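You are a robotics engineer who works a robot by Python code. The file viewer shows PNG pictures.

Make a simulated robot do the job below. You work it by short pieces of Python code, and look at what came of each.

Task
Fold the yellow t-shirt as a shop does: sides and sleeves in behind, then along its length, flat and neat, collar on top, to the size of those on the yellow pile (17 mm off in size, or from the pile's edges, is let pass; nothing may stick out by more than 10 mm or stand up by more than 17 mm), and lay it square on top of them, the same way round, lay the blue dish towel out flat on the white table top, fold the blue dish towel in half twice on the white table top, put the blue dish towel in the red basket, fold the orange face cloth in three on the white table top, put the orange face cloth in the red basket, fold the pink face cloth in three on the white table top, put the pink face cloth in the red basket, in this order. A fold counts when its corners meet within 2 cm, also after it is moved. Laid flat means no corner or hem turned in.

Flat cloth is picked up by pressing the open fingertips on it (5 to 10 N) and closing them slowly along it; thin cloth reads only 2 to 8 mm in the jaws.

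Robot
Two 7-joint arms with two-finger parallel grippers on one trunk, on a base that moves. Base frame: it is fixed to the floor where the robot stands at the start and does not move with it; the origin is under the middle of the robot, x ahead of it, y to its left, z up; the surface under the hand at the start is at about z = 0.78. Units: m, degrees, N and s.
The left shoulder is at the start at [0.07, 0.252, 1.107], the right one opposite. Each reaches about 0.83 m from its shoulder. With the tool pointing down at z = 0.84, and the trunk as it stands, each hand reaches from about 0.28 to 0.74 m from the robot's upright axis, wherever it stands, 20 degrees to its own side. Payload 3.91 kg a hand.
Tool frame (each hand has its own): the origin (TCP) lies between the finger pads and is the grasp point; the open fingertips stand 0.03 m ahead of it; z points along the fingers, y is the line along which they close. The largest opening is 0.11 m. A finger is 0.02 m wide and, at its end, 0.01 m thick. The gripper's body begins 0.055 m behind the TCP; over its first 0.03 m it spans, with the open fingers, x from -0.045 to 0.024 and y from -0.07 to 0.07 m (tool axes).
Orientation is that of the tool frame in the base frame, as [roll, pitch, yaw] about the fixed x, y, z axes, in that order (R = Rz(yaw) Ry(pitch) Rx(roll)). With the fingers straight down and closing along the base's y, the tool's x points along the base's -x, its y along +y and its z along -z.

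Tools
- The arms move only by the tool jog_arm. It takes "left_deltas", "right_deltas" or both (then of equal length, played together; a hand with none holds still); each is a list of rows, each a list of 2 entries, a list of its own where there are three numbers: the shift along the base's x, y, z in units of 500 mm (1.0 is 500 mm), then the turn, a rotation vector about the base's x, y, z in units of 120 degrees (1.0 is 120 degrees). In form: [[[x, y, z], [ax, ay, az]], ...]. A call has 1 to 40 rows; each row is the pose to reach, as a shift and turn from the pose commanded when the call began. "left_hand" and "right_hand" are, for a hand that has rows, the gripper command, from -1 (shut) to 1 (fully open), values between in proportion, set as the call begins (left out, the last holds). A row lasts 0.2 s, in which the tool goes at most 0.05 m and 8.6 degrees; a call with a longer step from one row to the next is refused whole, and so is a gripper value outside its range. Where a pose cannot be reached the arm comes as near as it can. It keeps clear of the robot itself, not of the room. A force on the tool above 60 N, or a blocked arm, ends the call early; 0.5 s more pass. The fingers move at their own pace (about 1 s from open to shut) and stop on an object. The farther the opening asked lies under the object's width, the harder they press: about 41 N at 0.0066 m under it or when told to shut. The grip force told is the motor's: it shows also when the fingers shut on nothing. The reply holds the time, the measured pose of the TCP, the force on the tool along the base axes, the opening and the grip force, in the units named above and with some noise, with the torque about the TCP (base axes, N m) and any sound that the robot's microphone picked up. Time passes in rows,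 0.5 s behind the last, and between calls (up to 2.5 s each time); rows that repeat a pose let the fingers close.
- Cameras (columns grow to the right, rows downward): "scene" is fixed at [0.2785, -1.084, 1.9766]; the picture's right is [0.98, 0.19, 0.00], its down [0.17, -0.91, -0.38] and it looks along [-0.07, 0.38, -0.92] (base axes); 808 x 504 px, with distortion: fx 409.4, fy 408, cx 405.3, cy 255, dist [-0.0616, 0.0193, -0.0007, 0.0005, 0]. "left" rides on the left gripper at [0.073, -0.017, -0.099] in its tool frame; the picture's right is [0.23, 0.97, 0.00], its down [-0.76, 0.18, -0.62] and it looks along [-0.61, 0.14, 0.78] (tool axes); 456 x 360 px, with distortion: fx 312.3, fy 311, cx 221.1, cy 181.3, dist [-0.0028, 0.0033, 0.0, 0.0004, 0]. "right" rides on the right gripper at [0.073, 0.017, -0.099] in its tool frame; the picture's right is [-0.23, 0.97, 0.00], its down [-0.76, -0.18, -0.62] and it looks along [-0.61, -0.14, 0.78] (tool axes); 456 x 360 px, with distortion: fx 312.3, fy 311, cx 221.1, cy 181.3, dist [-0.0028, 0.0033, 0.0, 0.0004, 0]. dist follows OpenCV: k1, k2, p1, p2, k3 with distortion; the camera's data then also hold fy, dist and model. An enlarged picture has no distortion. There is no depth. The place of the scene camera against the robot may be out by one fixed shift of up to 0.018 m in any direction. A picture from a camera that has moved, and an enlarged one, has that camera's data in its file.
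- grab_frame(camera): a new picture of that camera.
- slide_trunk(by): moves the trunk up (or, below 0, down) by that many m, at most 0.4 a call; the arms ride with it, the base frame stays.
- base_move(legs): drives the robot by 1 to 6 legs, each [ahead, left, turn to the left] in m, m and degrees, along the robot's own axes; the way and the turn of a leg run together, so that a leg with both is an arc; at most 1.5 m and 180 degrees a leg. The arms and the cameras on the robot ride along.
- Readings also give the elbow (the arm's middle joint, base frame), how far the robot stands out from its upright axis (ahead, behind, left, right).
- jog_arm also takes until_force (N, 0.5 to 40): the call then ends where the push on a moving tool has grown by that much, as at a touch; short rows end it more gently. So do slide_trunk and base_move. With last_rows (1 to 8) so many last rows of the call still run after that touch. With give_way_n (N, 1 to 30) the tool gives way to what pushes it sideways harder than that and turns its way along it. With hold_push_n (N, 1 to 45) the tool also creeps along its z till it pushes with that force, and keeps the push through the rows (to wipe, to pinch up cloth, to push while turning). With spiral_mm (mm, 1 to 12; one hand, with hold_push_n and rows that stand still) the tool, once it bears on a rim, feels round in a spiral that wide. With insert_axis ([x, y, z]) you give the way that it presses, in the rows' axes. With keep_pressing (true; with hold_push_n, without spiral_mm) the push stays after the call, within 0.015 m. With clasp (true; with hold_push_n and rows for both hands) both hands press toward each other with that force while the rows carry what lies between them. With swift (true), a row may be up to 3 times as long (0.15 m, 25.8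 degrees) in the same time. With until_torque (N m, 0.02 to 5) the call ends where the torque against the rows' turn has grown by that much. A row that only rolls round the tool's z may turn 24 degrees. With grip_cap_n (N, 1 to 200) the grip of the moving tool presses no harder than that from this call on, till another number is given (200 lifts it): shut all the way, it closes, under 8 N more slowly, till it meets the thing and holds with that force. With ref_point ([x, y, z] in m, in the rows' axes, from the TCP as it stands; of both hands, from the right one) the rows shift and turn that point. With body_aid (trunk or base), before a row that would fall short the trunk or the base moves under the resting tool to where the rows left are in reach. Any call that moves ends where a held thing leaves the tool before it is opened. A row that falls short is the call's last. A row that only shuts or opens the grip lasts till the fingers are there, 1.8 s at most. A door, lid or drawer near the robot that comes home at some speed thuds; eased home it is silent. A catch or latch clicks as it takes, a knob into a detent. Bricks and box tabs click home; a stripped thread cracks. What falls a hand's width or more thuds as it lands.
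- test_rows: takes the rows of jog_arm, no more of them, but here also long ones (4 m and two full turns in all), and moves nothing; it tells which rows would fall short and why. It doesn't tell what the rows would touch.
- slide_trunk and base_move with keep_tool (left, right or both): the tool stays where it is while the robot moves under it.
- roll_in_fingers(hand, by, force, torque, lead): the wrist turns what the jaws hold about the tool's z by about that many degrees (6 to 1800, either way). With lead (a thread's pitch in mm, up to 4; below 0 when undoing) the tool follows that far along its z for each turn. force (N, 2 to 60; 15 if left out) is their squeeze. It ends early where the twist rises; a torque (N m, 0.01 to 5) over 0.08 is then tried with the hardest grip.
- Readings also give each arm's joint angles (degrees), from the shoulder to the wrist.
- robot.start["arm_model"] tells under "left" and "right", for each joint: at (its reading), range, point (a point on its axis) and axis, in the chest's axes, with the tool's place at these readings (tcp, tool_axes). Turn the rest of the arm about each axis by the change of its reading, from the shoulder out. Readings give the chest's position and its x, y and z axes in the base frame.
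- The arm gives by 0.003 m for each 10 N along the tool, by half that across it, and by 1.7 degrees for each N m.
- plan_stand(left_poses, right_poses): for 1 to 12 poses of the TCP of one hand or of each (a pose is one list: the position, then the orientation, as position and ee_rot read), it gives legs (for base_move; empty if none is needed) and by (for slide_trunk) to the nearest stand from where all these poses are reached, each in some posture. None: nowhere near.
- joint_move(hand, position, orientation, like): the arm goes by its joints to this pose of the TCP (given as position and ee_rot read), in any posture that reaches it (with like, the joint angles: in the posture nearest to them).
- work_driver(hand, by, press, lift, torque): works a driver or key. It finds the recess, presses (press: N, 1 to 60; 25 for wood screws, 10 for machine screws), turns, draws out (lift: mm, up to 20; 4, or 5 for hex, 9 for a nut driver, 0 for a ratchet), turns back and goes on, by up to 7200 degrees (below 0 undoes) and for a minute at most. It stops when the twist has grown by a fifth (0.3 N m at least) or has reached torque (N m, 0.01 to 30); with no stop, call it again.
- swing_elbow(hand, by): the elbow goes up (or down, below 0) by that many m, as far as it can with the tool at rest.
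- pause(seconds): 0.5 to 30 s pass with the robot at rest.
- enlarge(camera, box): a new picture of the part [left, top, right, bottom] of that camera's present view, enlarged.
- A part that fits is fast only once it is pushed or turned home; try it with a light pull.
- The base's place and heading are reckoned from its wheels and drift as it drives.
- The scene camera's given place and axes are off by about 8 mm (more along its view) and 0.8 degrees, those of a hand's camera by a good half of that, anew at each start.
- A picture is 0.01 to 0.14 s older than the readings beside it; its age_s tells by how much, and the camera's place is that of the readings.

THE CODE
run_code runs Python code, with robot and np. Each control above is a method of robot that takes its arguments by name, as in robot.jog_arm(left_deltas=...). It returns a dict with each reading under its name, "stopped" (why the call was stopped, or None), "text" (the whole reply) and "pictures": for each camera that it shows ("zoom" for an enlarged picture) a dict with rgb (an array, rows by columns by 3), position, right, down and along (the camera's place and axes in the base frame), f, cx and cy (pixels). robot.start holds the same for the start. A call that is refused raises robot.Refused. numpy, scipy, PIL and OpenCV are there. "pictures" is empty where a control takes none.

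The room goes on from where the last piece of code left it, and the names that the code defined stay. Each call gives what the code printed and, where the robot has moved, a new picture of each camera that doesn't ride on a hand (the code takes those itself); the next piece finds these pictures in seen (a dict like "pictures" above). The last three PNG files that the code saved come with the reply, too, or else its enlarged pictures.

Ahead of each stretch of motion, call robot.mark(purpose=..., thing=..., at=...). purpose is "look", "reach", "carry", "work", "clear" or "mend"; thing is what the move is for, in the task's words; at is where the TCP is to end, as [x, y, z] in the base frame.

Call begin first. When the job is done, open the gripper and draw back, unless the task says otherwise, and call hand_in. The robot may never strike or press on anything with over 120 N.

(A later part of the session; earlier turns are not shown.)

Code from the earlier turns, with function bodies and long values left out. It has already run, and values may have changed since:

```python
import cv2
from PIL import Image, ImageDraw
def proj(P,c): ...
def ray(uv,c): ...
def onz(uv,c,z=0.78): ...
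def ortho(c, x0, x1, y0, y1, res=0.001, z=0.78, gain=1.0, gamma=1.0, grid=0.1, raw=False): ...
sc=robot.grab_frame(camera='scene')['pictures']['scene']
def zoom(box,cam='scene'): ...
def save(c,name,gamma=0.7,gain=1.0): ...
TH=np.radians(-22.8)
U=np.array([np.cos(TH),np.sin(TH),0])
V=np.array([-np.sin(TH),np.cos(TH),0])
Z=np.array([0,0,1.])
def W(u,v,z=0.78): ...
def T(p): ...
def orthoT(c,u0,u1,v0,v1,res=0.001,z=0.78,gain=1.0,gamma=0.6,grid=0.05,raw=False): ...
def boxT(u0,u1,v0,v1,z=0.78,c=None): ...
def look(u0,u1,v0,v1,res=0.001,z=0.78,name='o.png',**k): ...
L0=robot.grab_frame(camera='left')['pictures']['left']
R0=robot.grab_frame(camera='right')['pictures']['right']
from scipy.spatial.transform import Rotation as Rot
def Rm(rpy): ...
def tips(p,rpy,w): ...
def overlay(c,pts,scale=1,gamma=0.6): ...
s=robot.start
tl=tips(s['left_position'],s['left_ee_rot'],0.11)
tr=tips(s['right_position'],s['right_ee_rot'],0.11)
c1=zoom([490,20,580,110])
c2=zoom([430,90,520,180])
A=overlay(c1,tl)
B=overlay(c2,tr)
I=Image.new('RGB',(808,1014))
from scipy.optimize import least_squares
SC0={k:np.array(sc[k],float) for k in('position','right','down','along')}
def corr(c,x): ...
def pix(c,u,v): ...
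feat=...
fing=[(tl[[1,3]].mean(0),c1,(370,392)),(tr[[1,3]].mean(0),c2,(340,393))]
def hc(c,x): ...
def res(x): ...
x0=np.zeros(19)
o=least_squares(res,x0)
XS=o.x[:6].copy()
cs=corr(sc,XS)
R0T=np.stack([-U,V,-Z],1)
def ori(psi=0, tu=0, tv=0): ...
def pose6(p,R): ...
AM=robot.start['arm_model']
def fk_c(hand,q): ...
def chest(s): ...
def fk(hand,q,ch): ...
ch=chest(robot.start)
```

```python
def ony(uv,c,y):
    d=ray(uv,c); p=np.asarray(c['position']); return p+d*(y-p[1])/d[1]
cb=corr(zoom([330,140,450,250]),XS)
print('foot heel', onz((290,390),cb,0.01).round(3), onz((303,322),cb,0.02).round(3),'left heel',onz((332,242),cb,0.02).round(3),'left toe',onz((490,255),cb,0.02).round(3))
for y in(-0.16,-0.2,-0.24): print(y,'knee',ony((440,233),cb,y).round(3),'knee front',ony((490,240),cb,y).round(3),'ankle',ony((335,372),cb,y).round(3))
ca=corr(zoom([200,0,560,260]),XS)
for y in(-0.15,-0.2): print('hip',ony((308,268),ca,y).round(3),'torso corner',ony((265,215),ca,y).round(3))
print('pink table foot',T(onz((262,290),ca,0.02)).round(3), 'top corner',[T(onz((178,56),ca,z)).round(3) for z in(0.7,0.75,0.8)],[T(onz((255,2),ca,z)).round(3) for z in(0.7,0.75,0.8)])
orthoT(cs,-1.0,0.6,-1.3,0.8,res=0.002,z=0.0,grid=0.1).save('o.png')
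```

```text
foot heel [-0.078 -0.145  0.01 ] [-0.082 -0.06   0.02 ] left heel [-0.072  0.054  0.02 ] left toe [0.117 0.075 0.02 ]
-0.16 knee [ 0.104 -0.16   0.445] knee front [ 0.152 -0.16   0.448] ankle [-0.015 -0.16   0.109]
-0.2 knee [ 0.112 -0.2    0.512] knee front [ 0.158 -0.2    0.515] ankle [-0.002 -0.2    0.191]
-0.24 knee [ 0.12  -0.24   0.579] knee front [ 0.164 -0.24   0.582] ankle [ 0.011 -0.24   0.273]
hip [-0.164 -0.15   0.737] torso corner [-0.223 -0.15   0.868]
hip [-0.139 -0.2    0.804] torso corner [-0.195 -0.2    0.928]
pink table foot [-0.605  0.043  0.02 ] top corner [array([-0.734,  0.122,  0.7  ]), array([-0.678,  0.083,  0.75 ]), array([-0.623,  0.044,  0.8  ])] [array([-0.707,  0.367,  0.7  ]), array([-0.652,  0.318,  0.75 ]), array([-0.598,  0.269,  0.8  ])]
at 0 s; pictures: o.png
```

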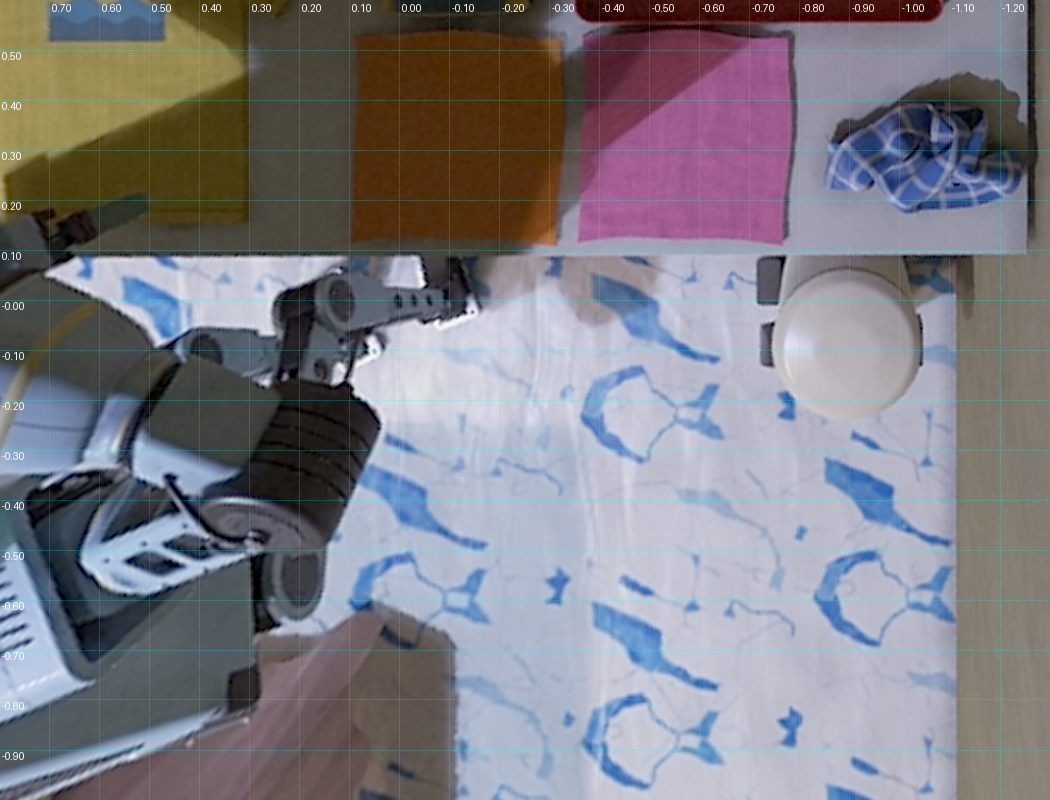

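```python
S=dict(robot.start)
def upd(r):
    for k,v in r.items():
        if k not in('pictures','text'): S[k]=v
    return r
def cur(h): return np.array(S[h+'_position']), Rm(S[h+'_ee_rot'])
def rv(Ra,Rb): return Rot.from_matrix(Rb@Ra.T).as_rotvec()
def lerp(a,b,t): return (a[0]+(b[0]-a[0])*t, Rot.from_rotvec(rv(a[1],b[1])*t).as_matrix()@a[1])
def to_rows(start,poses):
    return [[list(map(float,(p-start[0])/0.5)),list(map(float,np.degrees(rv(start[1],R))/120))] for p,R in poses]
def test(paths):
    kw={h+'_deltas':to_rows(cur(h),p) for h,p in paths.items()}
    return robot.test_rows(**kw)['text']
def virt(pose,b):
    # pose given in odometry frame, robot imagined at b=(x,y,heading) -> pose as seen from present stand
    x,y,hd=S['robot x, y, heading']
    Rb=Rot.from_euler('z',hd-b[2],degrees=True).as_matrix()
    return (Rb@(pose[0]-np.array([b[0],b[1],0]))+np.array([x,y,0]), Rb@pose[1])
def stand(u,v,dh=0): p=W(u,v,0); return (p[0],p[1],np.degrees(TH)+dh)
for ub in(0.0,0.05,0.09):
  for psi in(90,-90):
    b=stand(ub,0)
    seq=[(0.39,0.815,0),(0.39,1.0,0),(0.37,1.15,0),(0.36,1.28,0),(0.45,1.15,0),(0.6,1.0,0),(0.7,0.9,0),(0.78,0.82,0)]
    P={'left':[virt((W(u,0.14,z),ori(psi,t)),b) for u,z,t in seq],'right':[virt((W(u,-0.14,z),ori(-psi,t)),b) for u,z,t in seq]}
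    print(ub,psi,test(P),'\n')
```

```text
0.0 90 left hand would fall short: row 2, 3, 4, 5, 8 (row 2: joint 6, 7 at its end (1 is at the shoulder); short by 0.1 m and 0.0 degrees; no clear posture reaches the last pose from here; it does with the base 0.1 m ahead and 0.0 to the left and the trunk moved by -0.15; with body_aid the robot looks for a place from which the rows are in reach)
right hand would fall short: row 4, 6, 7, 8 (row 4: the arm would meet the robot's body; short by 0.096 m and 0.0 degrees; no clear posture reaches the last pose from here; it does with the base 0.1 m ahead and 0.0 to the left and the trunk moved by -0.15; with body_aid the robot looks for a place from which the rows are in reach) 

0.0 -90 left hand would fall short: row 8 (row 8: the arm is stretched; short by 0.105 m and 0.0 degrees; no clear posture reaches the last pose from here; it does with the base 0.1 m ahead and 0.0 to the left and the trunk moved by -0.15; with body_aid the robot looks for a place from which the rows are in reach)
right hand would fall short: row 1, 2, 3, 4, 5, 6, 7, 8 (row 1: joint 2, 7 at its end (1 is at the shoulder); short by 0.035 m and 8.0 degrees; no clear posture reaches the last pose from here; it does with the base 0.1 m ahead and 0.0 to the left and the trunk moved by -0.15; with body_aid the robot looks for a place from which the rows are in reach) 

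0.05 90 left hand would fall short: row 2, 3, 4, 5, 6, 8 (row 2: joint 6, 7 at its end (1 is at the shoulder); short by 0.167 m and 0.0 degrees; the last pose is in reach with the trunk moved by -0.15 m; with body_aid the robot looks for a place from which the rows are in reach)
right hand would fall short: row 3, 4, 5, 6, 7, 8 (row 3: the arm would meet the robot's body; short by 0.008 m and 0.0 degrees; the last pose is in reach with the trunk moved by -0.15 m; with body_aid the robot looks for a place from which the rows are in reach) 

0.05 -90 left hand would fall short: row 8 (row 8: the arm is stretched; short by 0.04 m and 0.0 degrees; the last pose is in reach with the trunk moved by -0.15 m; with body_aid the robot looks for a place from which the rows are in reach)
right hand would fall short: row 2, 3, 4, 5, 6, 7, 8 (row 2: joint 7 at its end (1 is at the shoulder); short by 0.104 m and 1.0 degrees; the last pose is in reach with the trunk moved by -0.15 m; with body_aid the robot looks for a place from which the rows are in reach) 

0.09 90 left hand would fall short: row 1, 2, 3, 4, 5, 6 (row 1: joint 6, 7 at its end (1 is at the shoulder); short by 0.021 m and 6.0 degrees; another posture of the arm reaches the last pose; with body_aid the robot looks for a place from which the rows are in reach)
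right hand would fall short: row 1, 2, 3, 4, 5, 7, 8 (row 1: joint 4 at its end (1 is at the shoulder); short by 0.213 m and 49.0 degrees; another posture of the arm reaches the last pose; with body_aid the robot looks for a place from which the rows are in reach) 

0.09 -90 left hand would fall short: row 3, 4 (row 3: the arm would meet the robot's body; short by 0.043 m and 0.0 degrees; another posture of the arm reaches the last pose; with body_aid the robot looks for a place from which the rows are in reach)
right hand would fall short: row 1, 2, 3, 4, 5, 6, 7, 8 (row 1: joint 4 at its end (1 is at the shoulder); short by 0.213 m and 49.0 degrees; another posture of the arm reaches the last pose; with body_aid the robot looks for a place from which the rows are in reach)
at 0 s; pictures: scene
```

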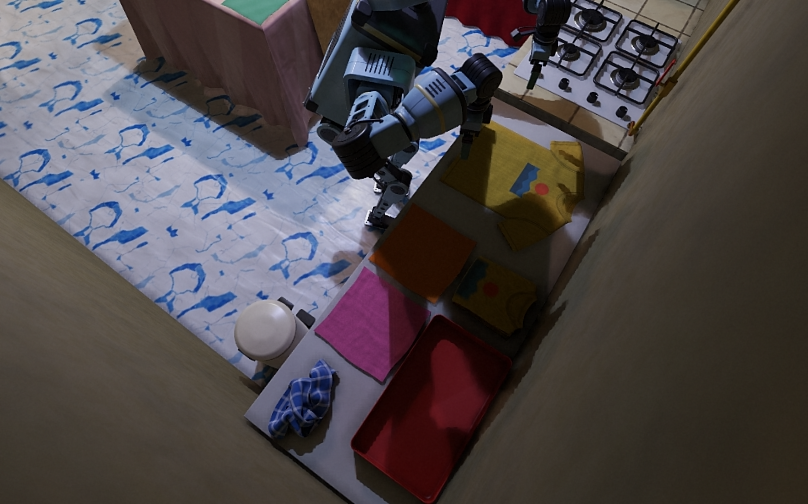

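```python
def mark(p,t,at): robot.mark(purpose=p,thing=t,at=[float(a) for a in at])
def show():
    for h in('left','right'):
        p,R=cur(h); print(h,'T',T(p).round(4),'dir',T(R[:,2]).round(2),'y',T(R[:,1]).round(2),'F',S[h+'_contact_force'],'w',S[h+'_grip_width'],'g',S[h+'_grasp_force'],'q',S[h+'_joint angles'])
    print('t',S['time'],'base',S['robot x, y, heading'],'chest',S['chest position'],'stop',S['stopped'])
mark('reach','yellow t-shirt',W(0.397,0.15,0.815))
r=upd(robot.base_move(legs=[[0,0,-22.4]])); print(r['text']); 
for psi in(-90,):
    seq=[(0.397,0.87,0),(0.397,0.815,0),(0.40,1.0,0),(0.39,1.15,0),(0.365,1.28,0),(0.45,1.15,0),(0.6,1.0,0),(0.68,0.92,0)]
    P={'left':[(W(u,0.15,z),ori(psi,t)) for u,z,t in seq],'right':[(W(u,-0.15,z),ori(psi,t)) for u,z,t in seq]}
    print(test(P))
```

```text
time: 1.7
left_position: [0.4575, -0.1969, 1.0572]
left_ee_rot: [-179.9, 0.0, 157.0]
left_contact_force: [0.1, -0.2, -0.1]
left_ft_torque: [0.04, 0.02, 0.01]
left_grip_width: 0.11
left_grasp_force: 0.1
left_joint angles: [135.6, 10.0, -87.3, 83.3, 105.4, -97.1, 74.4]
left_elbow: [0.467, 0.1081, 1.2011]
right_position: [0.1642, -0.4609, 1.1332]
right_ee_rot: [179.9, 0.2, 157.6]
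right_contact_force: [0.0, -0.1, 0.1]
right_ft_torque: [0.02, 0.01, 0.0]
right_grip_width: 0.11
right_grasp_force: 0.0
right_joint angles: [27.4, 112.2, 33.5, 123.8, -53.6, 100.8, -135.9]
right_elbow: [-0.1231, -0.5489, 1.2469]
trunk travel left (down, up): [-0.371, 0.143]
robot x, y, heading: [0.0024, -0.0023, -22.9]
stands out: [0.54, 0.3, 0.34, 0.63]
chest position: [0.0484, -0.0203, 1.1163]
chest axes: [[0.8041, -0.3376, -0.4893], [0.387, 0.9221, -0.0002], [0.4512, -0.1892, 0.8721]]
right hand would fall short: row 5, 7, 8 (row 5: the arm would meet the robot's body; short by 0.017 m and 0.0 degrees; another posture of the arm reaches the last pose; with body_aid the robot looks for a place from which the rows are in reach)
at 2 s; pictures: scene
```

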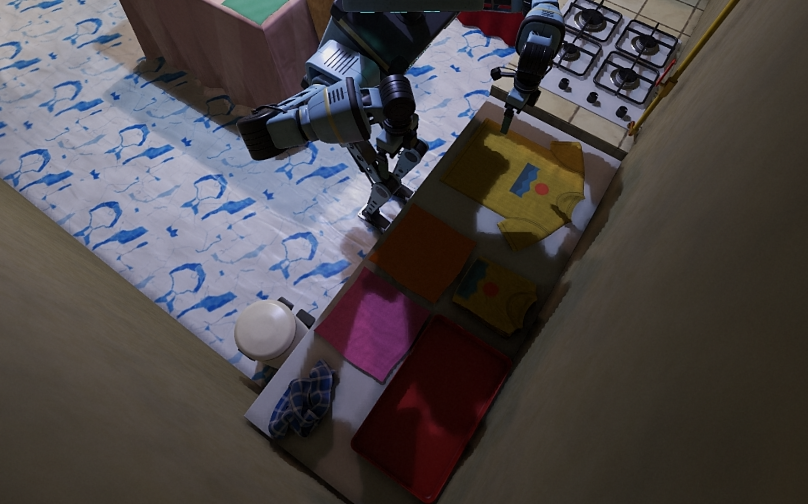

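```python
LIM=np.array(AM['left']['range'],float)
def _rod(a,t):
    K=np.array([[0,-a[2],a[1]],[a[2],0,-a[0]],[-a[1],a[0],0]]); return np.eye(3)+np.sin(t)*K+(1-np.cos(t))*K@K
_AX={h:np.array(AM[h]['axis'])/np.linalg.norm(AM[h]['axis'],axis=1)[:,None] for h in AM}
_PT={h:np.array(AM[h]['point']) for h in AM}
def fkj(h,q,ch):
    m=AM[h]; Rr=ch[1].copy(); t=ch[0].copy(); pts=[];axs=[]
    for i in range(7):
        a=_AX[h][i]; p=_PT[h][i]; pts.append(Rr@p+t); axs.append(Rr@a)
        Ri=_rod(a,np.radians(q[i]-m['at'][i])); t=Rr@(p-Ri@p)+t; Rr=Rr@Ri
    p=Rr@np.array(m['tcp'])+t; R=Rr@np.array(m['tool_axes']).T; pts=np.array(pts); axs=np.array(axs)
    J=np.vstack([np.cross(axs,p-pts).T,axs.T*0.2])
    return p,R,pts,J
def ik(h,pose,q0,ch,it=60,k=0.15):
    q=np.array(q0,float); mid=LIM.mean(1); hw=(LIM[:,1]-LIM[:,0])/2
    for i in range(it):
        p,R,pts,J=fkj(h,q,ch); e=np.r_[pose[0]-p,0.2*rv(R,pose[1])]
        Jp=J.T@np.linalg.inv(J@J.T+1e-4*np.eye(6)); dq=Jp@e
        if i<it-8:
            x=(q-mid)/hw; dq+=(np.eye(7)-np.linalg.pinv(J)@J)@(-k*x**5)
        m=np.abs(dq).max(); dq*=min(1,0.3/m) if m>0 else 1
        q=np.clip(q+np.degrees(dq),LIM[:,0],LIM[:,1])
    p,R,pts,J=fkj(h,q,ch); e=np.r_[pose[0]-p,0.2*rv(R,pose[1])]
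    return q,np.linalg.norm(e),pts
def margin(q): return min((q-LIM[:,0]).min(),(LIM[:,1]-q).min())
ch=chest(S)
seq=[(0.397,0.87,0),(0.397,0.815,0),(0.40,1.0,0),(0.39,1.15,0),(0.365,1.28,0),(0.45,1.15,0),(0.6,1.0,0),(0.68,0.92,0)]
for h,sg,psi,q0 in[('left',1,-90,S['left_joint angles']),('right',-1,-90,S['right_joint angles']),('right',-1,90,S['left_joint angles'])]:
    q=q0; print(h,psi)
    for u,z,t in seq:
        q,e,pts=ik(h,(W(u,sg*0.15,z),ori(psi,t)),q,ch); print(u,z,q.round(0),round(e,4),'elbow',T(pts[3]).round(2))
def zs(box): return corr(zoom(box),XS)
ZT=0.787
def look(u0,u1,v0,v1,res=0.001,z=None,name='o.png',**k):
    z=ZT if z is None else z
    c=zs(boxT(u0,u1,v0,v1,z,cs)); I=orthoT(c,u0,u1,v0,v1,res,z,**k); I.save(name); return c
c=look(0.28,0.89,-0.32,0.32,res=0.0007,z=0.79)
def hands(name='h.png',gamma=0.7,scale=1.5):
    global HL,HR
    HL=robot.grab_frame(camera='left')['pictures']['left']; HR=robot.grab_frame(camera='right')['pictures']['right']
    im=np.hstack([HL['rgb'][::-1,::-1],HR['rgb'][::-1,::-1]])
    im=cv2.resize(im,None,fx=scale,fy=scale,interpolation=cv2.INTER_CUBIC); save(im,name,gamma)
hands()
```

```text
left -90
0.397 0.87 [116.  42. -95. 126.  83. -86.  -6.] 0.0 elbow [0.34 0.45 1.09]
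0.397 0.815 [107.  41. -96. 123.  75. -84.  -7.] 0.0 elbow [0.33 0.45 1.05]
0.4 1.0 [132.  41. -88. 124. 104. -93.  -7.] 0.0 elbow [0.33 0.45 1.17]
0.39 1.15 [ 147.   38.  -80.  112.  121. -106.  -10.] 0.0 elbow [0.32 0.43 1.24]
0.365 1.28 [ 163.   32.  -80.   94.  134. -115.  -14.] 0.005 elbow [0.28 0.4  1.32]
0.45 1.15 [ 147.   34.  -85.  100.  117. -106.  -20.] 0.0 elbow [0.33 0.42 1.24]
0.6 1.0 [129.  25. -92.  74.  98. -95. -40.] 0.0 elbow [0.38 0.36 1.16]
0.68 0.92 [118.  11. -87.  42.  87. -92. -59.] 0.0 elbow [0.4  0.28 1.1 ]
right -90
0.397 0.87 [-41. 144.  59. 126. -88.  66.  -5.] 0.0 elbow [ 0.34 -0.43  1.19]
0.397 0.815 [-48. 146.  56. 123. -96.  62.  -2.] 0.0 elbow [ 0.36 -0.42  1.15]
0.4 1.0 [-26. 142.  66. 124. -67.  75. -13.] 0.0 elbow [ 0.31 -0.44  1.26]
0.39 1.15 [ -8. 144.  70. 112. -47.  89. -23.] 0.0 elbow [ 0.25 -0.43  1.33]
0.365 1.28 [  3. 147.  72.  95. -36. 104. -28.] 0.0124 elbow [ 0.21 -0.41  1.37]
0.45 1.15 [-14. 147.  70. 100. -51.  91. -29.] 0.0027 elbow [ 0.28 -0.41  1.31]
0.6 1.0 [-44. 147.  76.  76. -73.  88. -41.] 0.075 elbow [ 0.35 -0.41  1.19]
0.68 0.92 [-55. 147.  79.  56. -80.  85. -52.] 0.1775 elbow [ 0.36 -0.41  1.13]
right 90
0.397 0.87 [116.  42. -95. 126.  83. -86.  -6.] 0.0 elbow [ 0.34 -0.45  1.09]
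0.397 0.815 [107.  41. -96. 123.  75. -84.  -7.] 0.0 elbow [ 0.33 -0.45  1.05]
0.4 1.0 [132.  42. -88. 124. 104. -93.  -7.] 0.0 elbow [ 0.33 -0.45  1.17]
0.39 1.15 [ 147.   38.  -80.  112.  122. -106.  -10.] 0.0 elbow [ 0.32 -0.43  1.24]
0.365 1.28 [ 163.   32.  -80.   94.  134. -115.  -14.] 0.005 elbow [ 0.28 -0.4   1.32]
0.45 1.15 [ 147.   35.  -85.  100.  117. -106.  -20.] 0.0 elbow [ 0.33 -0.42  1.24]
0.6 1.0 [129.  25. -92.  74.  98. -95. -40.] 0.0 elbow [ 0.38 -0.36  1.16]
0.68 0.92 [118.  11. -87.  42.  87. -91. -58.] 0.0 elbow [ 0.4  -0.29  1.1 ]
at 2 s; pictures: o.png, h.png
```

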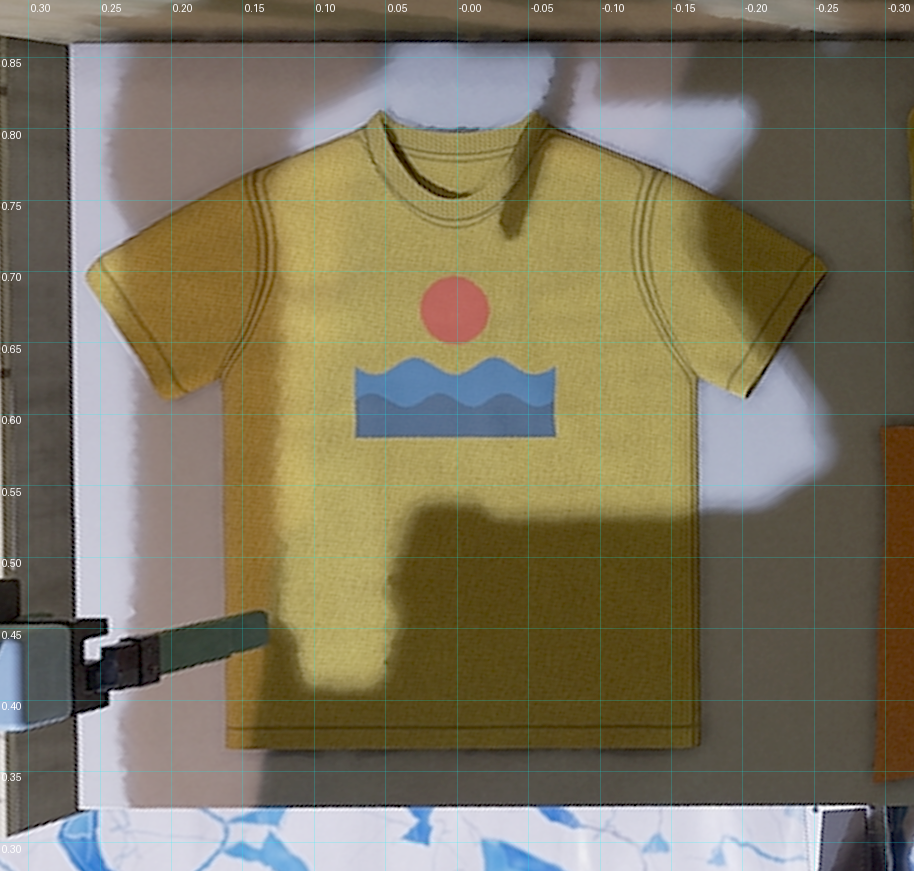

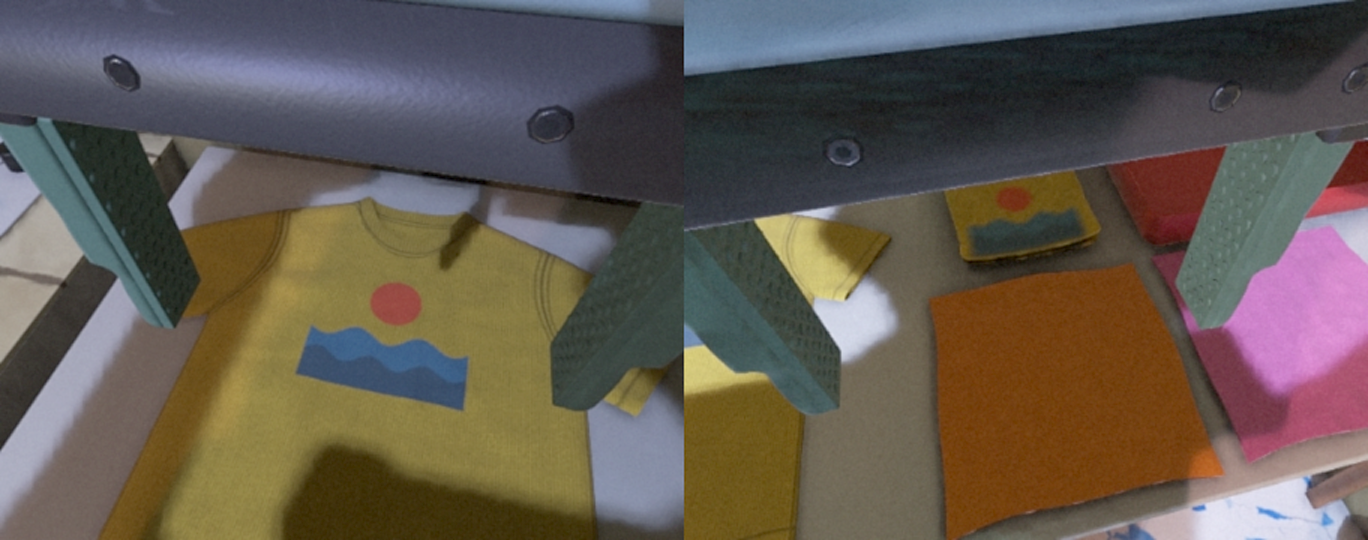

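```python
CMD={h:cur(h) for h in('left','right')}
def sync(h=None):
    for k in([h] if h else('left','right')): CMD[k]=cur(k)
def resample(wps,vmax=0.04,amax=7.5,ease=True,nmin=1):
    # wps: dict hand -> list of poses (same length, first = start). returns rows' poses
    hs=list(wps); n=len(wps[hs[0]])
    cost=[max(max(np.linalg.norm(wps[h][i+1][0]-wps[h][i][0])/vmax,np.degrees(np.linalg.norm(rv(wps[h][i][1],wps[h][i+1][1])))/amax) for h in hs)+1e-6 for i in range(n-1)]
    cum=np.r_[0,np.cumsum(cost)]; tot=cum[-1]
    if ease:
        N=max(nmin,int(np.ceil(tot))+1); w=np.ones(N)
        if N>=3: w[0]=0.55; w[-1]=0.45
        elif tot<1: N=max(nmin,1); w=np.ones(N)
    else: N=max(nmin,int(np.ceil(tot))); w=np.ones(N)
    ss=np.cumsum(w)/w.sum()*tot; out={h:[] for h in hs}
    for s_ in ss:
        i=min(np.searchsorted(cum,s_,side='right')-1,n-2); t=min(1,(s_-cum[i])/cost[i])
        for h in hs: out[h].append(lerp(wps[h][i],wps[h][i+1],t))
    return out
def chaikin(l,n=2,f=0.25):
    for _ in range(n):
        if len(l)<3: return l
        o=[l[0]]
        for i in range(1,len(l)-1): o+= [lerp(l[i],l[i-1],f),lerp(l[i],l[i+1],f)]
        l=o+[l[-1]]
    return l
def go(left=None,right=None,lg=None,rg=None,vmax=0.04,amax=7.5,smooth=2,hold=0,dry=False,check=True,nmin=1,ease=True,**kw):
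    wps={h:chaikin([CMD[h]]+list(p),smooth) for h,p in(('left',left),('right',right)) if p is not None}
    P=resample(wps,vmax,amax,ease,nmin)
    for h in P: P[h]+= [P[h][-1]]*hold
    args={h+'_deltas':to_rows(CMD[h],P[h]) for h in P}
    n=len(next(iter(P.values())))
    if n>40: raise Exception(f'{n} rows')
    if check or dry:
        t=robot.test_rows(**args)['text']
        if dry: print(n,'rows:',t); return t
        if 'short' in t and 'would fall short' in t: raise Exception(t)
    g=lambda w: float(np.clip(w/0.055-1,-1,1))
    if lg is not None: args['left_hand']=g(lg)
    if rg is not None: args['right_hand']=g(rg)
    r=upd(robot.jog_arm(**args,**kw))
    for h in P:
        if r['stopped'] or 'hold_push_n' in kw or np.linalg.norm(cur(h)[0]-P[h][-1][0])>0.008: sync(h)
        else: CMD[h]=P[h][-1]
    if r['stopped']: print('STOPPED',r['stopped'])
    return r
mark('reach','yellow t-shirt',W(0.399,-0.149,0.82))
pr=pose6(W(0.399,-0.17,0.97),ori(90))
r=upd(robot.joint_move(hand='right',position=pr[:3],orientation=pr[3:],like=[128,42,-90,124,98,-90,-7])); sync('right'); show()
mark('reach','yellow t-shirt',W(0.399,0.149,0.82))
go(left=[(W(0.41,0.14,0.95),ori(-75)),(W(0.399,0.149,0.85),ori(-90))],right=[(W(0.399,-0.155,0.90),ori(90)),(W(0.399,-0.149,0.85),ori(90))],lg=0.036,rg=0.036)
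show(); hands()
A=orthoT(HL,0.3,0.55,0.0,0.25,res=0.0005,z=0.79); B=orthoT(HR,0.3,0.55,-0.25,0.0,res=0.0005,z=0.79)
def side(*ims,name='o.png'):
    I=Image.new('RGB',(sum(i.width for i in ims),max(i.height for i in ims))); x=0
    for i in ims: I.paste(i,(x,0)); x+=i.width
    I.save(name)
side(A,B)
```

```text
left T [ 0.4977 -0.0047  1.0572] dir [-0. -0. -1.] y [ 0.  1. -0.] F [-0.1, 0.0, -0.1] w 0.11 g 0.0 q [135.5, 10.0, -87.4, 83.3, 105.4, -97.1, 74.4]
right T [ 0.3985 -0.1702  0.9701] dir [-0.  0. -1.] y [-1. -0.  0.] F [0.0, -0.2, 0.1] w 0.11 g 0.0 q [125.3, 45.6, -86.4, 126.3, 98.3, -93.7, -8.8]
t 7.6 base [0.0023, -0.0023, -22.9] chest [0.0481, -0.0204, 1.1163] stop None
left T [0.3983 0.1489 0.8492] dir [-0. -0. -1.] y [ 1.  0. -0.] F [-0.1, -0.2, 0.0] w 0.0363 g 0.1 q [113.3, 41.3, -96.4, 124.7, 80.4, -84.0, -5.9]
right T [ 0.399  -0.1488  0.8497] dir [ 0. -0. -1.] y [-1.  0. -0.] F [-0.1, -0.1, 0.1] w 0.0359 g 0.0 q [113.0, 41.2, -96.0, 124.5, 80.2, -84.6, -5.8]
t 10.8 base [0.0023, -0.0023, -22.9] chest [0.0481, -0.0201, 1.117] stop None
at 11 s; pictures: scene, h.png, o.png
```

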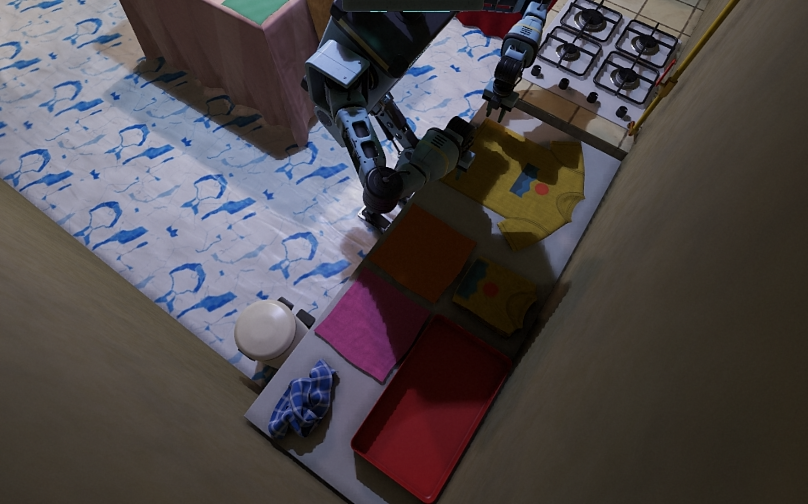

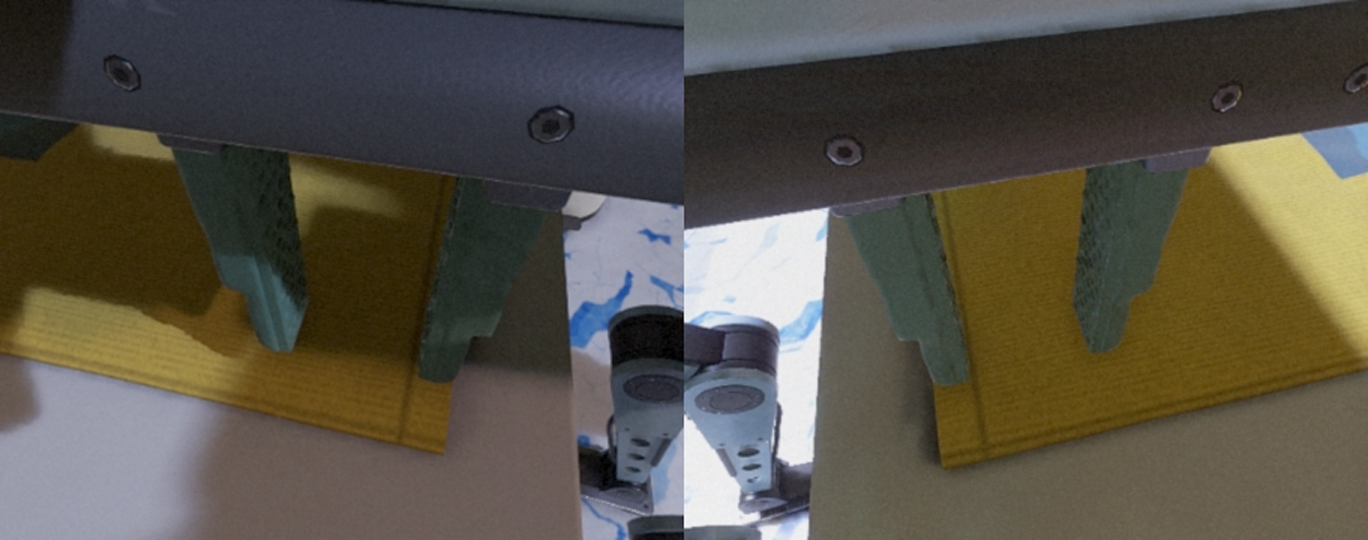

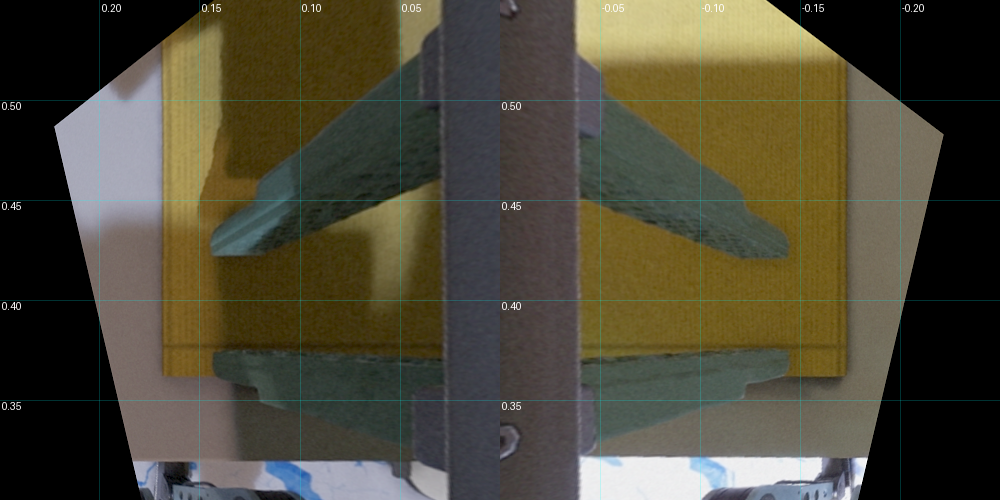

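```python
def still(hs,n): return {h+'_deltas':[[[0,0,0],[0,0,0]]]*n for h in hs}
def press(hs,F=7,n=5,**kw):
    r=upd(robot.jog_arm(**still(hs,n),hold_push_n=F,**kw))
    for h in hs: sync(h)
    if r['stopped']: print('STOPPED',r['stopped'])
    return r
go(left=[(W(0.396,0.148,0.826),ori(-90))],right=[(W(0.396,-0.153,0.826),ori(90))])
r=press(('left','right'),7,6); print(r['text'])
show(); hands()
```

```text
time: 12.9
left_position: [0.4218, -0.0175, 0.8147]
left_ee_rot: [179.9, 0.1, 67.4]
left_contact_force: [0.2, 0.7, 7.2]
left_mean force: [0.09, -0.02, 1.39]
left_ft_torque: [0.05, 0.08, -0.01]
left_grip_width: 0.0363
left_grasp_force: 0.6
left_joint angles: [109.3, 40.6, -98.5, 123.2, 75.3, -81.7, -5.5]
left_elbow: [0.4831, 0.2811, 1.0558]
right_position: [0.3056, -0.2946, 0.8141]
right_ee_rot: [-179.9, -0.2, -112.9]
right_contact_force: [0.0, -1.1, 7.4]
right_mean force: [-0.02, -0.18, 1.17]
right_ft_torque: [0.07, 0.13, 0.02]
right_grip_width: 0.0359
right_grasp_force: 0.1
right_joint angles: [108.9, 41.5, -98.3, 123.5, 75.0, -82.0, -6.3]
right_elbow: [0.1332, -0.5441, 1.055]
left joints allow a turn about the tool's z of: [170.0, -180.0]
right joints allow a turn about the tool's z of: [180.0, -170.0]
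trunk travel left (down, up): [-0.371, 0.143]
robot x, y, heading: [0.0023, -0.0023, -22.9]
stands out: [0.45, 0.3, 0.51, 0.52]
chest position: [0.0474, -0.0199, 1.1171]
chest axes: [[0.805, -0.3382, -0.4875], [0.3873, 0.9219, 0.0], [0.4495, -0.1888, 0.8731]]
left T [0.3956 0.1473 0.8147] dir [ 0. -0. -1.] y [1. 0. 0.] F [0.2, 0.7, 7.2] w 0.0363 g 0.6 q [109.3, 40.6, -98.5, 123.2, 75.3, -81.7, -5.5]
right T [ 0.3959 -0.1532  0.8141] dir [ 0. -0. -1.] y [-1.  0. -0.] F [0.0, -1.1, 7.4] w 0.0359 g 0.1 q [108.9, 41.5, -98.3, 123.5, 75.0, -82.0, -6.3]
t 12.9 base [0.0023, -0.0023, -22.9] chest [0.0474, -0.0199, 1.1171] stop None
at 13 s; pictures: scene, h.png
```

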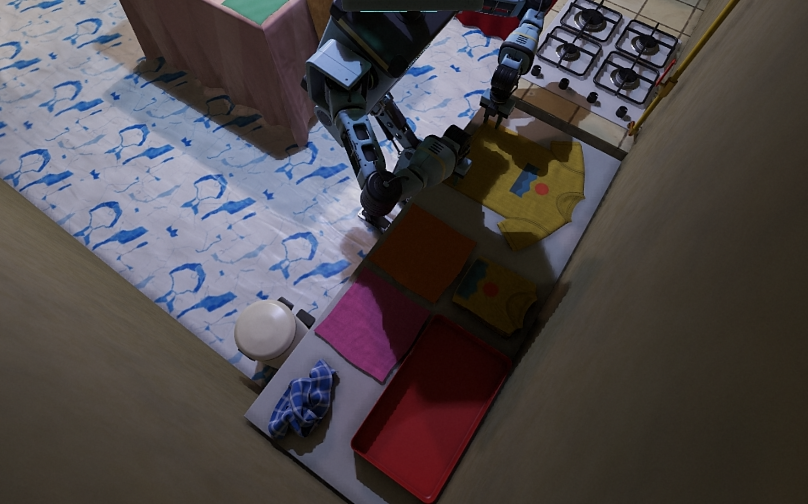

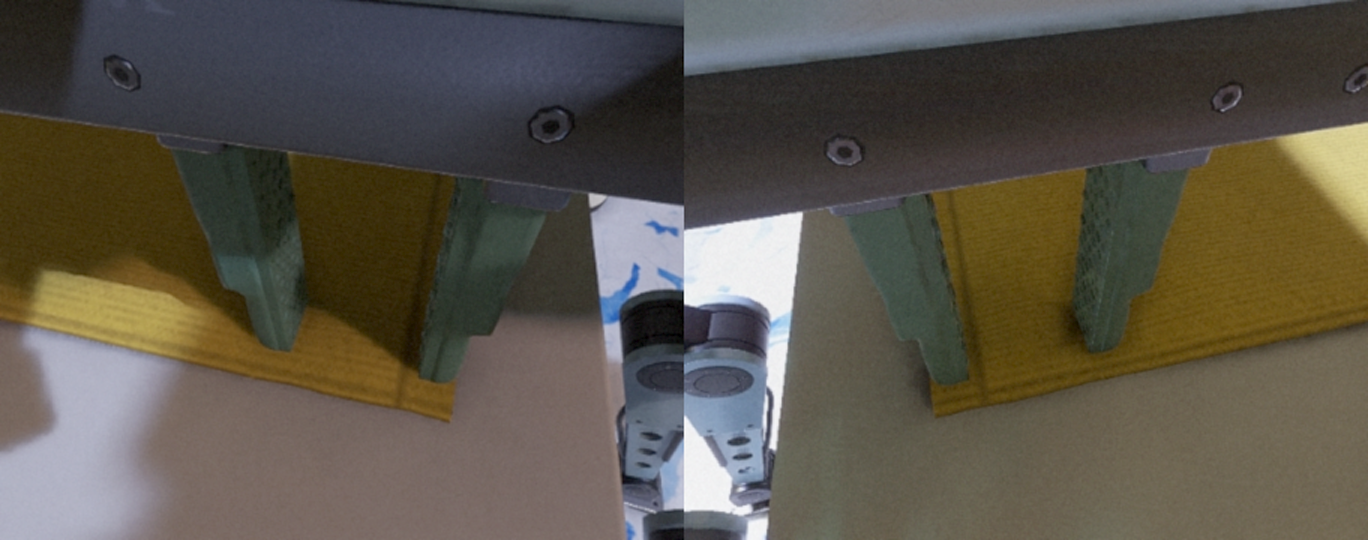

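```python
r=press(('left','right'),7,8,left_hand=-1,right_hand=-1,grip_cap_n=7.5)
show(); hands()
```

```text
left T [0.3953 0.147  0.8149] dir [ 0.   -0.01 -1.  ] y [ 1. -0.  0.] F [0.2, -1.0, 6.9] w 0.0043 g 13.4 q [109.2, 40.7, -98.4, 123.4, 75.3, -81.6, -5.9]
right T [ 0.396  -0.1528  0.814 ] dir [ 0.  0. -1.] y [-1.  0. -0.] F [-0.1, -1.0, 7.1] w 0.0051 g 8.8 q [108.8, 41.7, -98.1, 123.6, 74.9, -81.8, -6.5]
t 16.9 base [0.0023, -0.0023, -22.9] chest [0.0475, -0.0201, 1.117] stop None
at 17 s; pictures: scene, h.png
```

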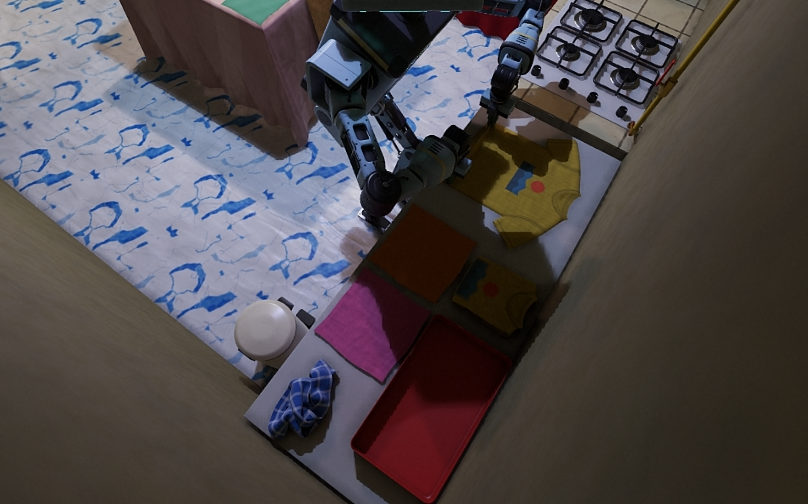

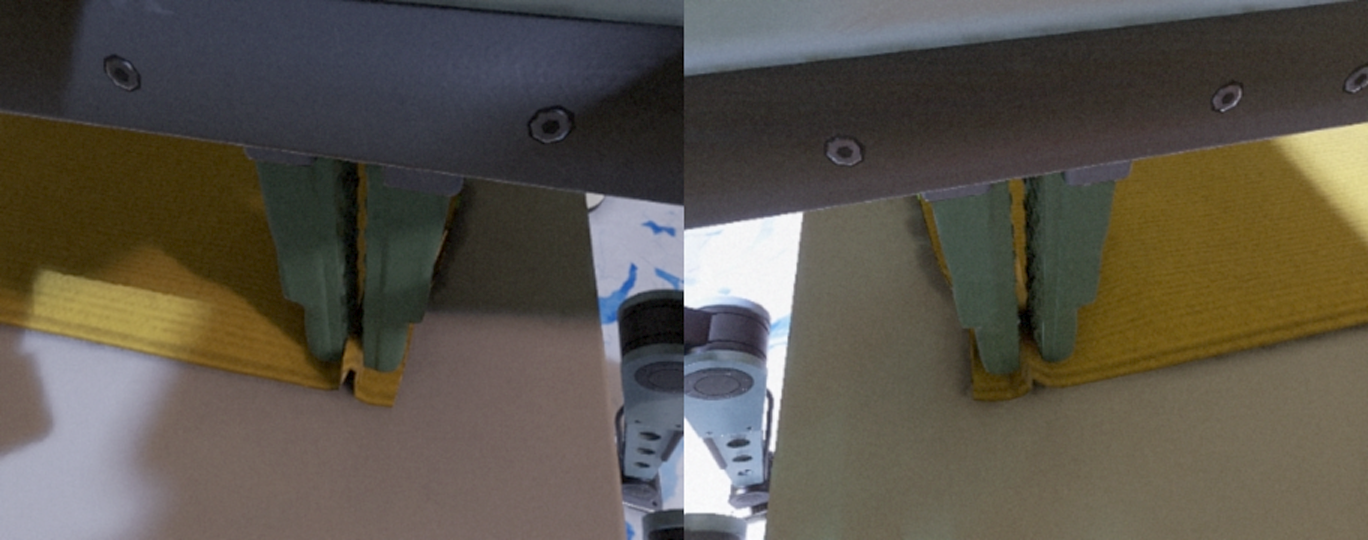

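```python
show()
def both(seq,vl,vr,psi=90):
    return dict(left=[(W(u,vl,z),ori(-psi,t)) for u,z,t in seq],right=[(W(u,vr,z),ori(psi,t)) for u,z,t in seq])
seq=[(0.40,0.90,0),(0.41,1.05,8),(0.39,1.18,16),(0.372,1.255,20)]
go(**both(seq,0.144,-0.154),dry=True)
seq2=seq+[(0.372,1.225,20),(0.45,1.15,15),(0.6,1.0,8),(0.68,0.92,5)]
go(**both(seq2,0.144,-0.154),dry=True,vmax=0.048)
c=look(0.28,0.89,-0.32,0.32,res=0.0008,z=0.787)
```

```text
left T [0.3953 0.147  0.8149] dir [ 0.   -0.01 -1.  ] y [ 1. -0.  0.] F [0.2, -1.0, 6.9] w 0.0043 g 13.4 q [109.2, 40.7, -98.4, 123.4, 75.3, -81.6, -5.9]
right T [ 0.396  -0.1528  0.814 ] dir [ 0.  0. -1.] y [-1.  0. -0.] F [-0.1, -1.0, 7.1] w 0.0051 g 8.8 q [108.8, 41.7, -98.1, 123.6, 74.9, -81.8, -6.5]
t 16.9 base [0.0023, -0.0023, -22.9] chest [0.0475, -0.0201, 1.117] stop None
13 rows: right hand would fall short: row 11, 12, 13 (row 11: the arm would meet the robot's body; short by 0.032 m and 2.0 degrees; the last pose is in reach with the trunk moved by 0.1 m; with body_aid the robot looks for a place from which the rows are in reach)
20 rows: right hand would fall short: row 9, 10, 11 (row 9: the arm would meet the robot's body; short by 0.041 m and 2.0 degrees; another posture of the arm reaches the last pose; with body_aid the robot looks for a place from which the rows are in reach)
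at 19 s; pictures: scene, o.png
```

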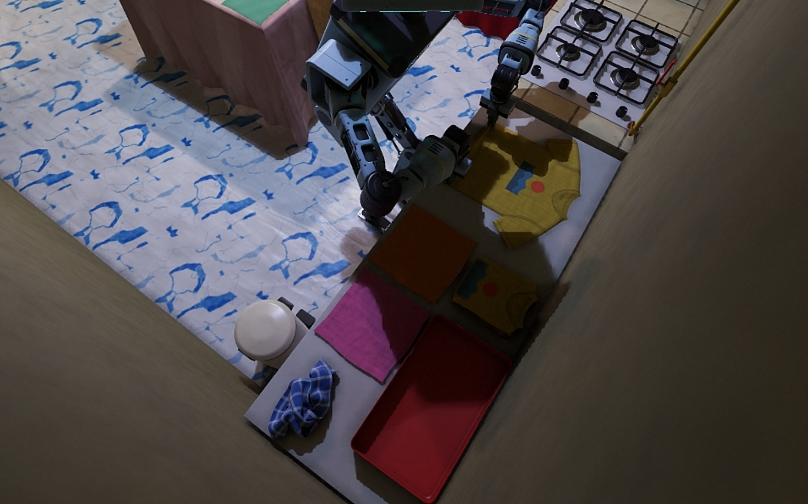

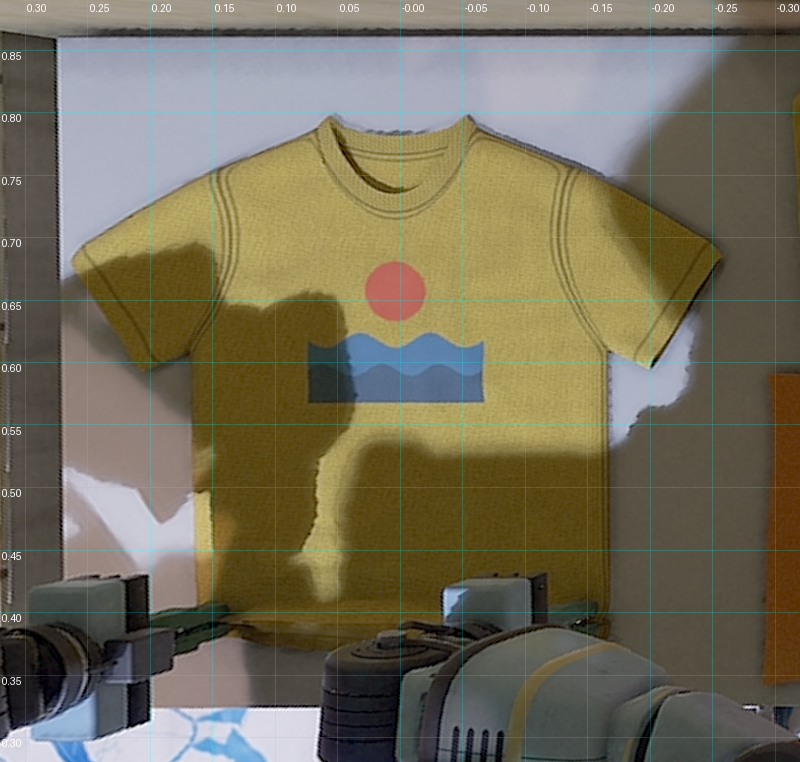

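```python
for t in(0,4,8,12):
  for uu in(0.365,0.38):
    seq=[(0.40,0.90,0),(0.41,1.05,t/3),(0.39,1.18,t*0.8),(uu,1.24,t)]
    print(t,uu,end=' '); go(**both(seq,0.144,-0.154),dry=True)
```

```text
0 0.365 12 rows: every row is in reach
0 0.38 12 rows: every row is in reach
4 0.365 12 rows: every row is in reach
4 0.38 12 rows: every row is in reach
8 0.365 12 rows: right hand would fall short: row 11, 12 (row 11: the arm would meet the robot's body; short by 0.006 m and 0.0 degrees; another posture of the arm reaches the last pose; with body_aid the robot looks for a place from which the rows are in reach)
8 0.38 12 rows: every row is in reach
12 0.365 12 rows: right hand would fall short: row 11, 12 (row 11: the arm would meet the robot's body; short by 0.039 m and 2.0 degrees; the last pose is in reach with the trunk moved by 0.05 m; with body_aid the robot looks for a place from which the rows are in reach)
12 0.38 12 rows: right hand would fall short: row 11, 12 (row 11: the arm would meet the robot's body; short by 0.018 m and 1.0 degrees; another posture of the arm reaches the last pose; with body_aid the robot looks for a place from which the rows are in reach)
at 19 s; pictures: scene
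```

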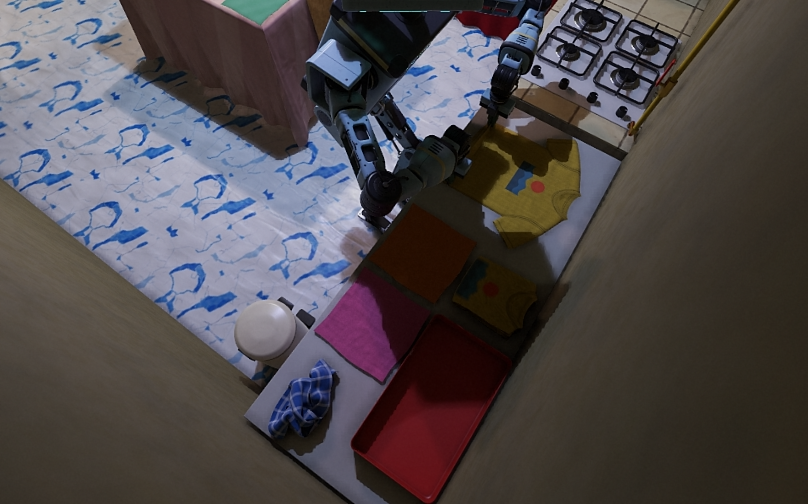

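```python
mark('work','yellow t-shirt',W(0.37,0.142,1.243))
seq=[(0.396,0.83,0),(0.40,0.90,0),(0.41,1.05,1),(0.39,1.18,2),(0.37,1.243,3)]
P=both(seq,0.142,-0.156)
P['left'][0]=(W(0.3955,0.146,0.83),ori(-90)); P['right'][0]=(W(0.396,-0.153,0.83),ori(90))
go(**P,vmax=0.028,lg=0,rg=0,grip_cap_n=30)
show(); hands()
save(zoom([380,0,620,230]),'a.png')
```

```text
left T [0.3695 0.1421 1.2396] dir [ 0.05  0.01 -1.  ] y [1.   0.   0.05] F [0.1, -0.4, -0.4] w 0.0039 g 25.6 q [154.7, 32.6, -73.5, 102.3, 127.2, -114.7, -7.9]
right T [ 0.3705 -0.1561  1.2402] dir [ 0.05 -0.01 -1.  ] y [-1.   -0.   -0.05] F [0.2, 0.1, -0.6] w 0.0043 g 24.1 q [154.8, 34.7, -73.6, 102.8, 127.4, -115.4, -9.4]
t 22.6 base [0.0023, -0.0023, -22.9] chest [0.0484, -0.0204, 1.1157] stop None
at 24 s; pictures: scene, h.png, a.png
```

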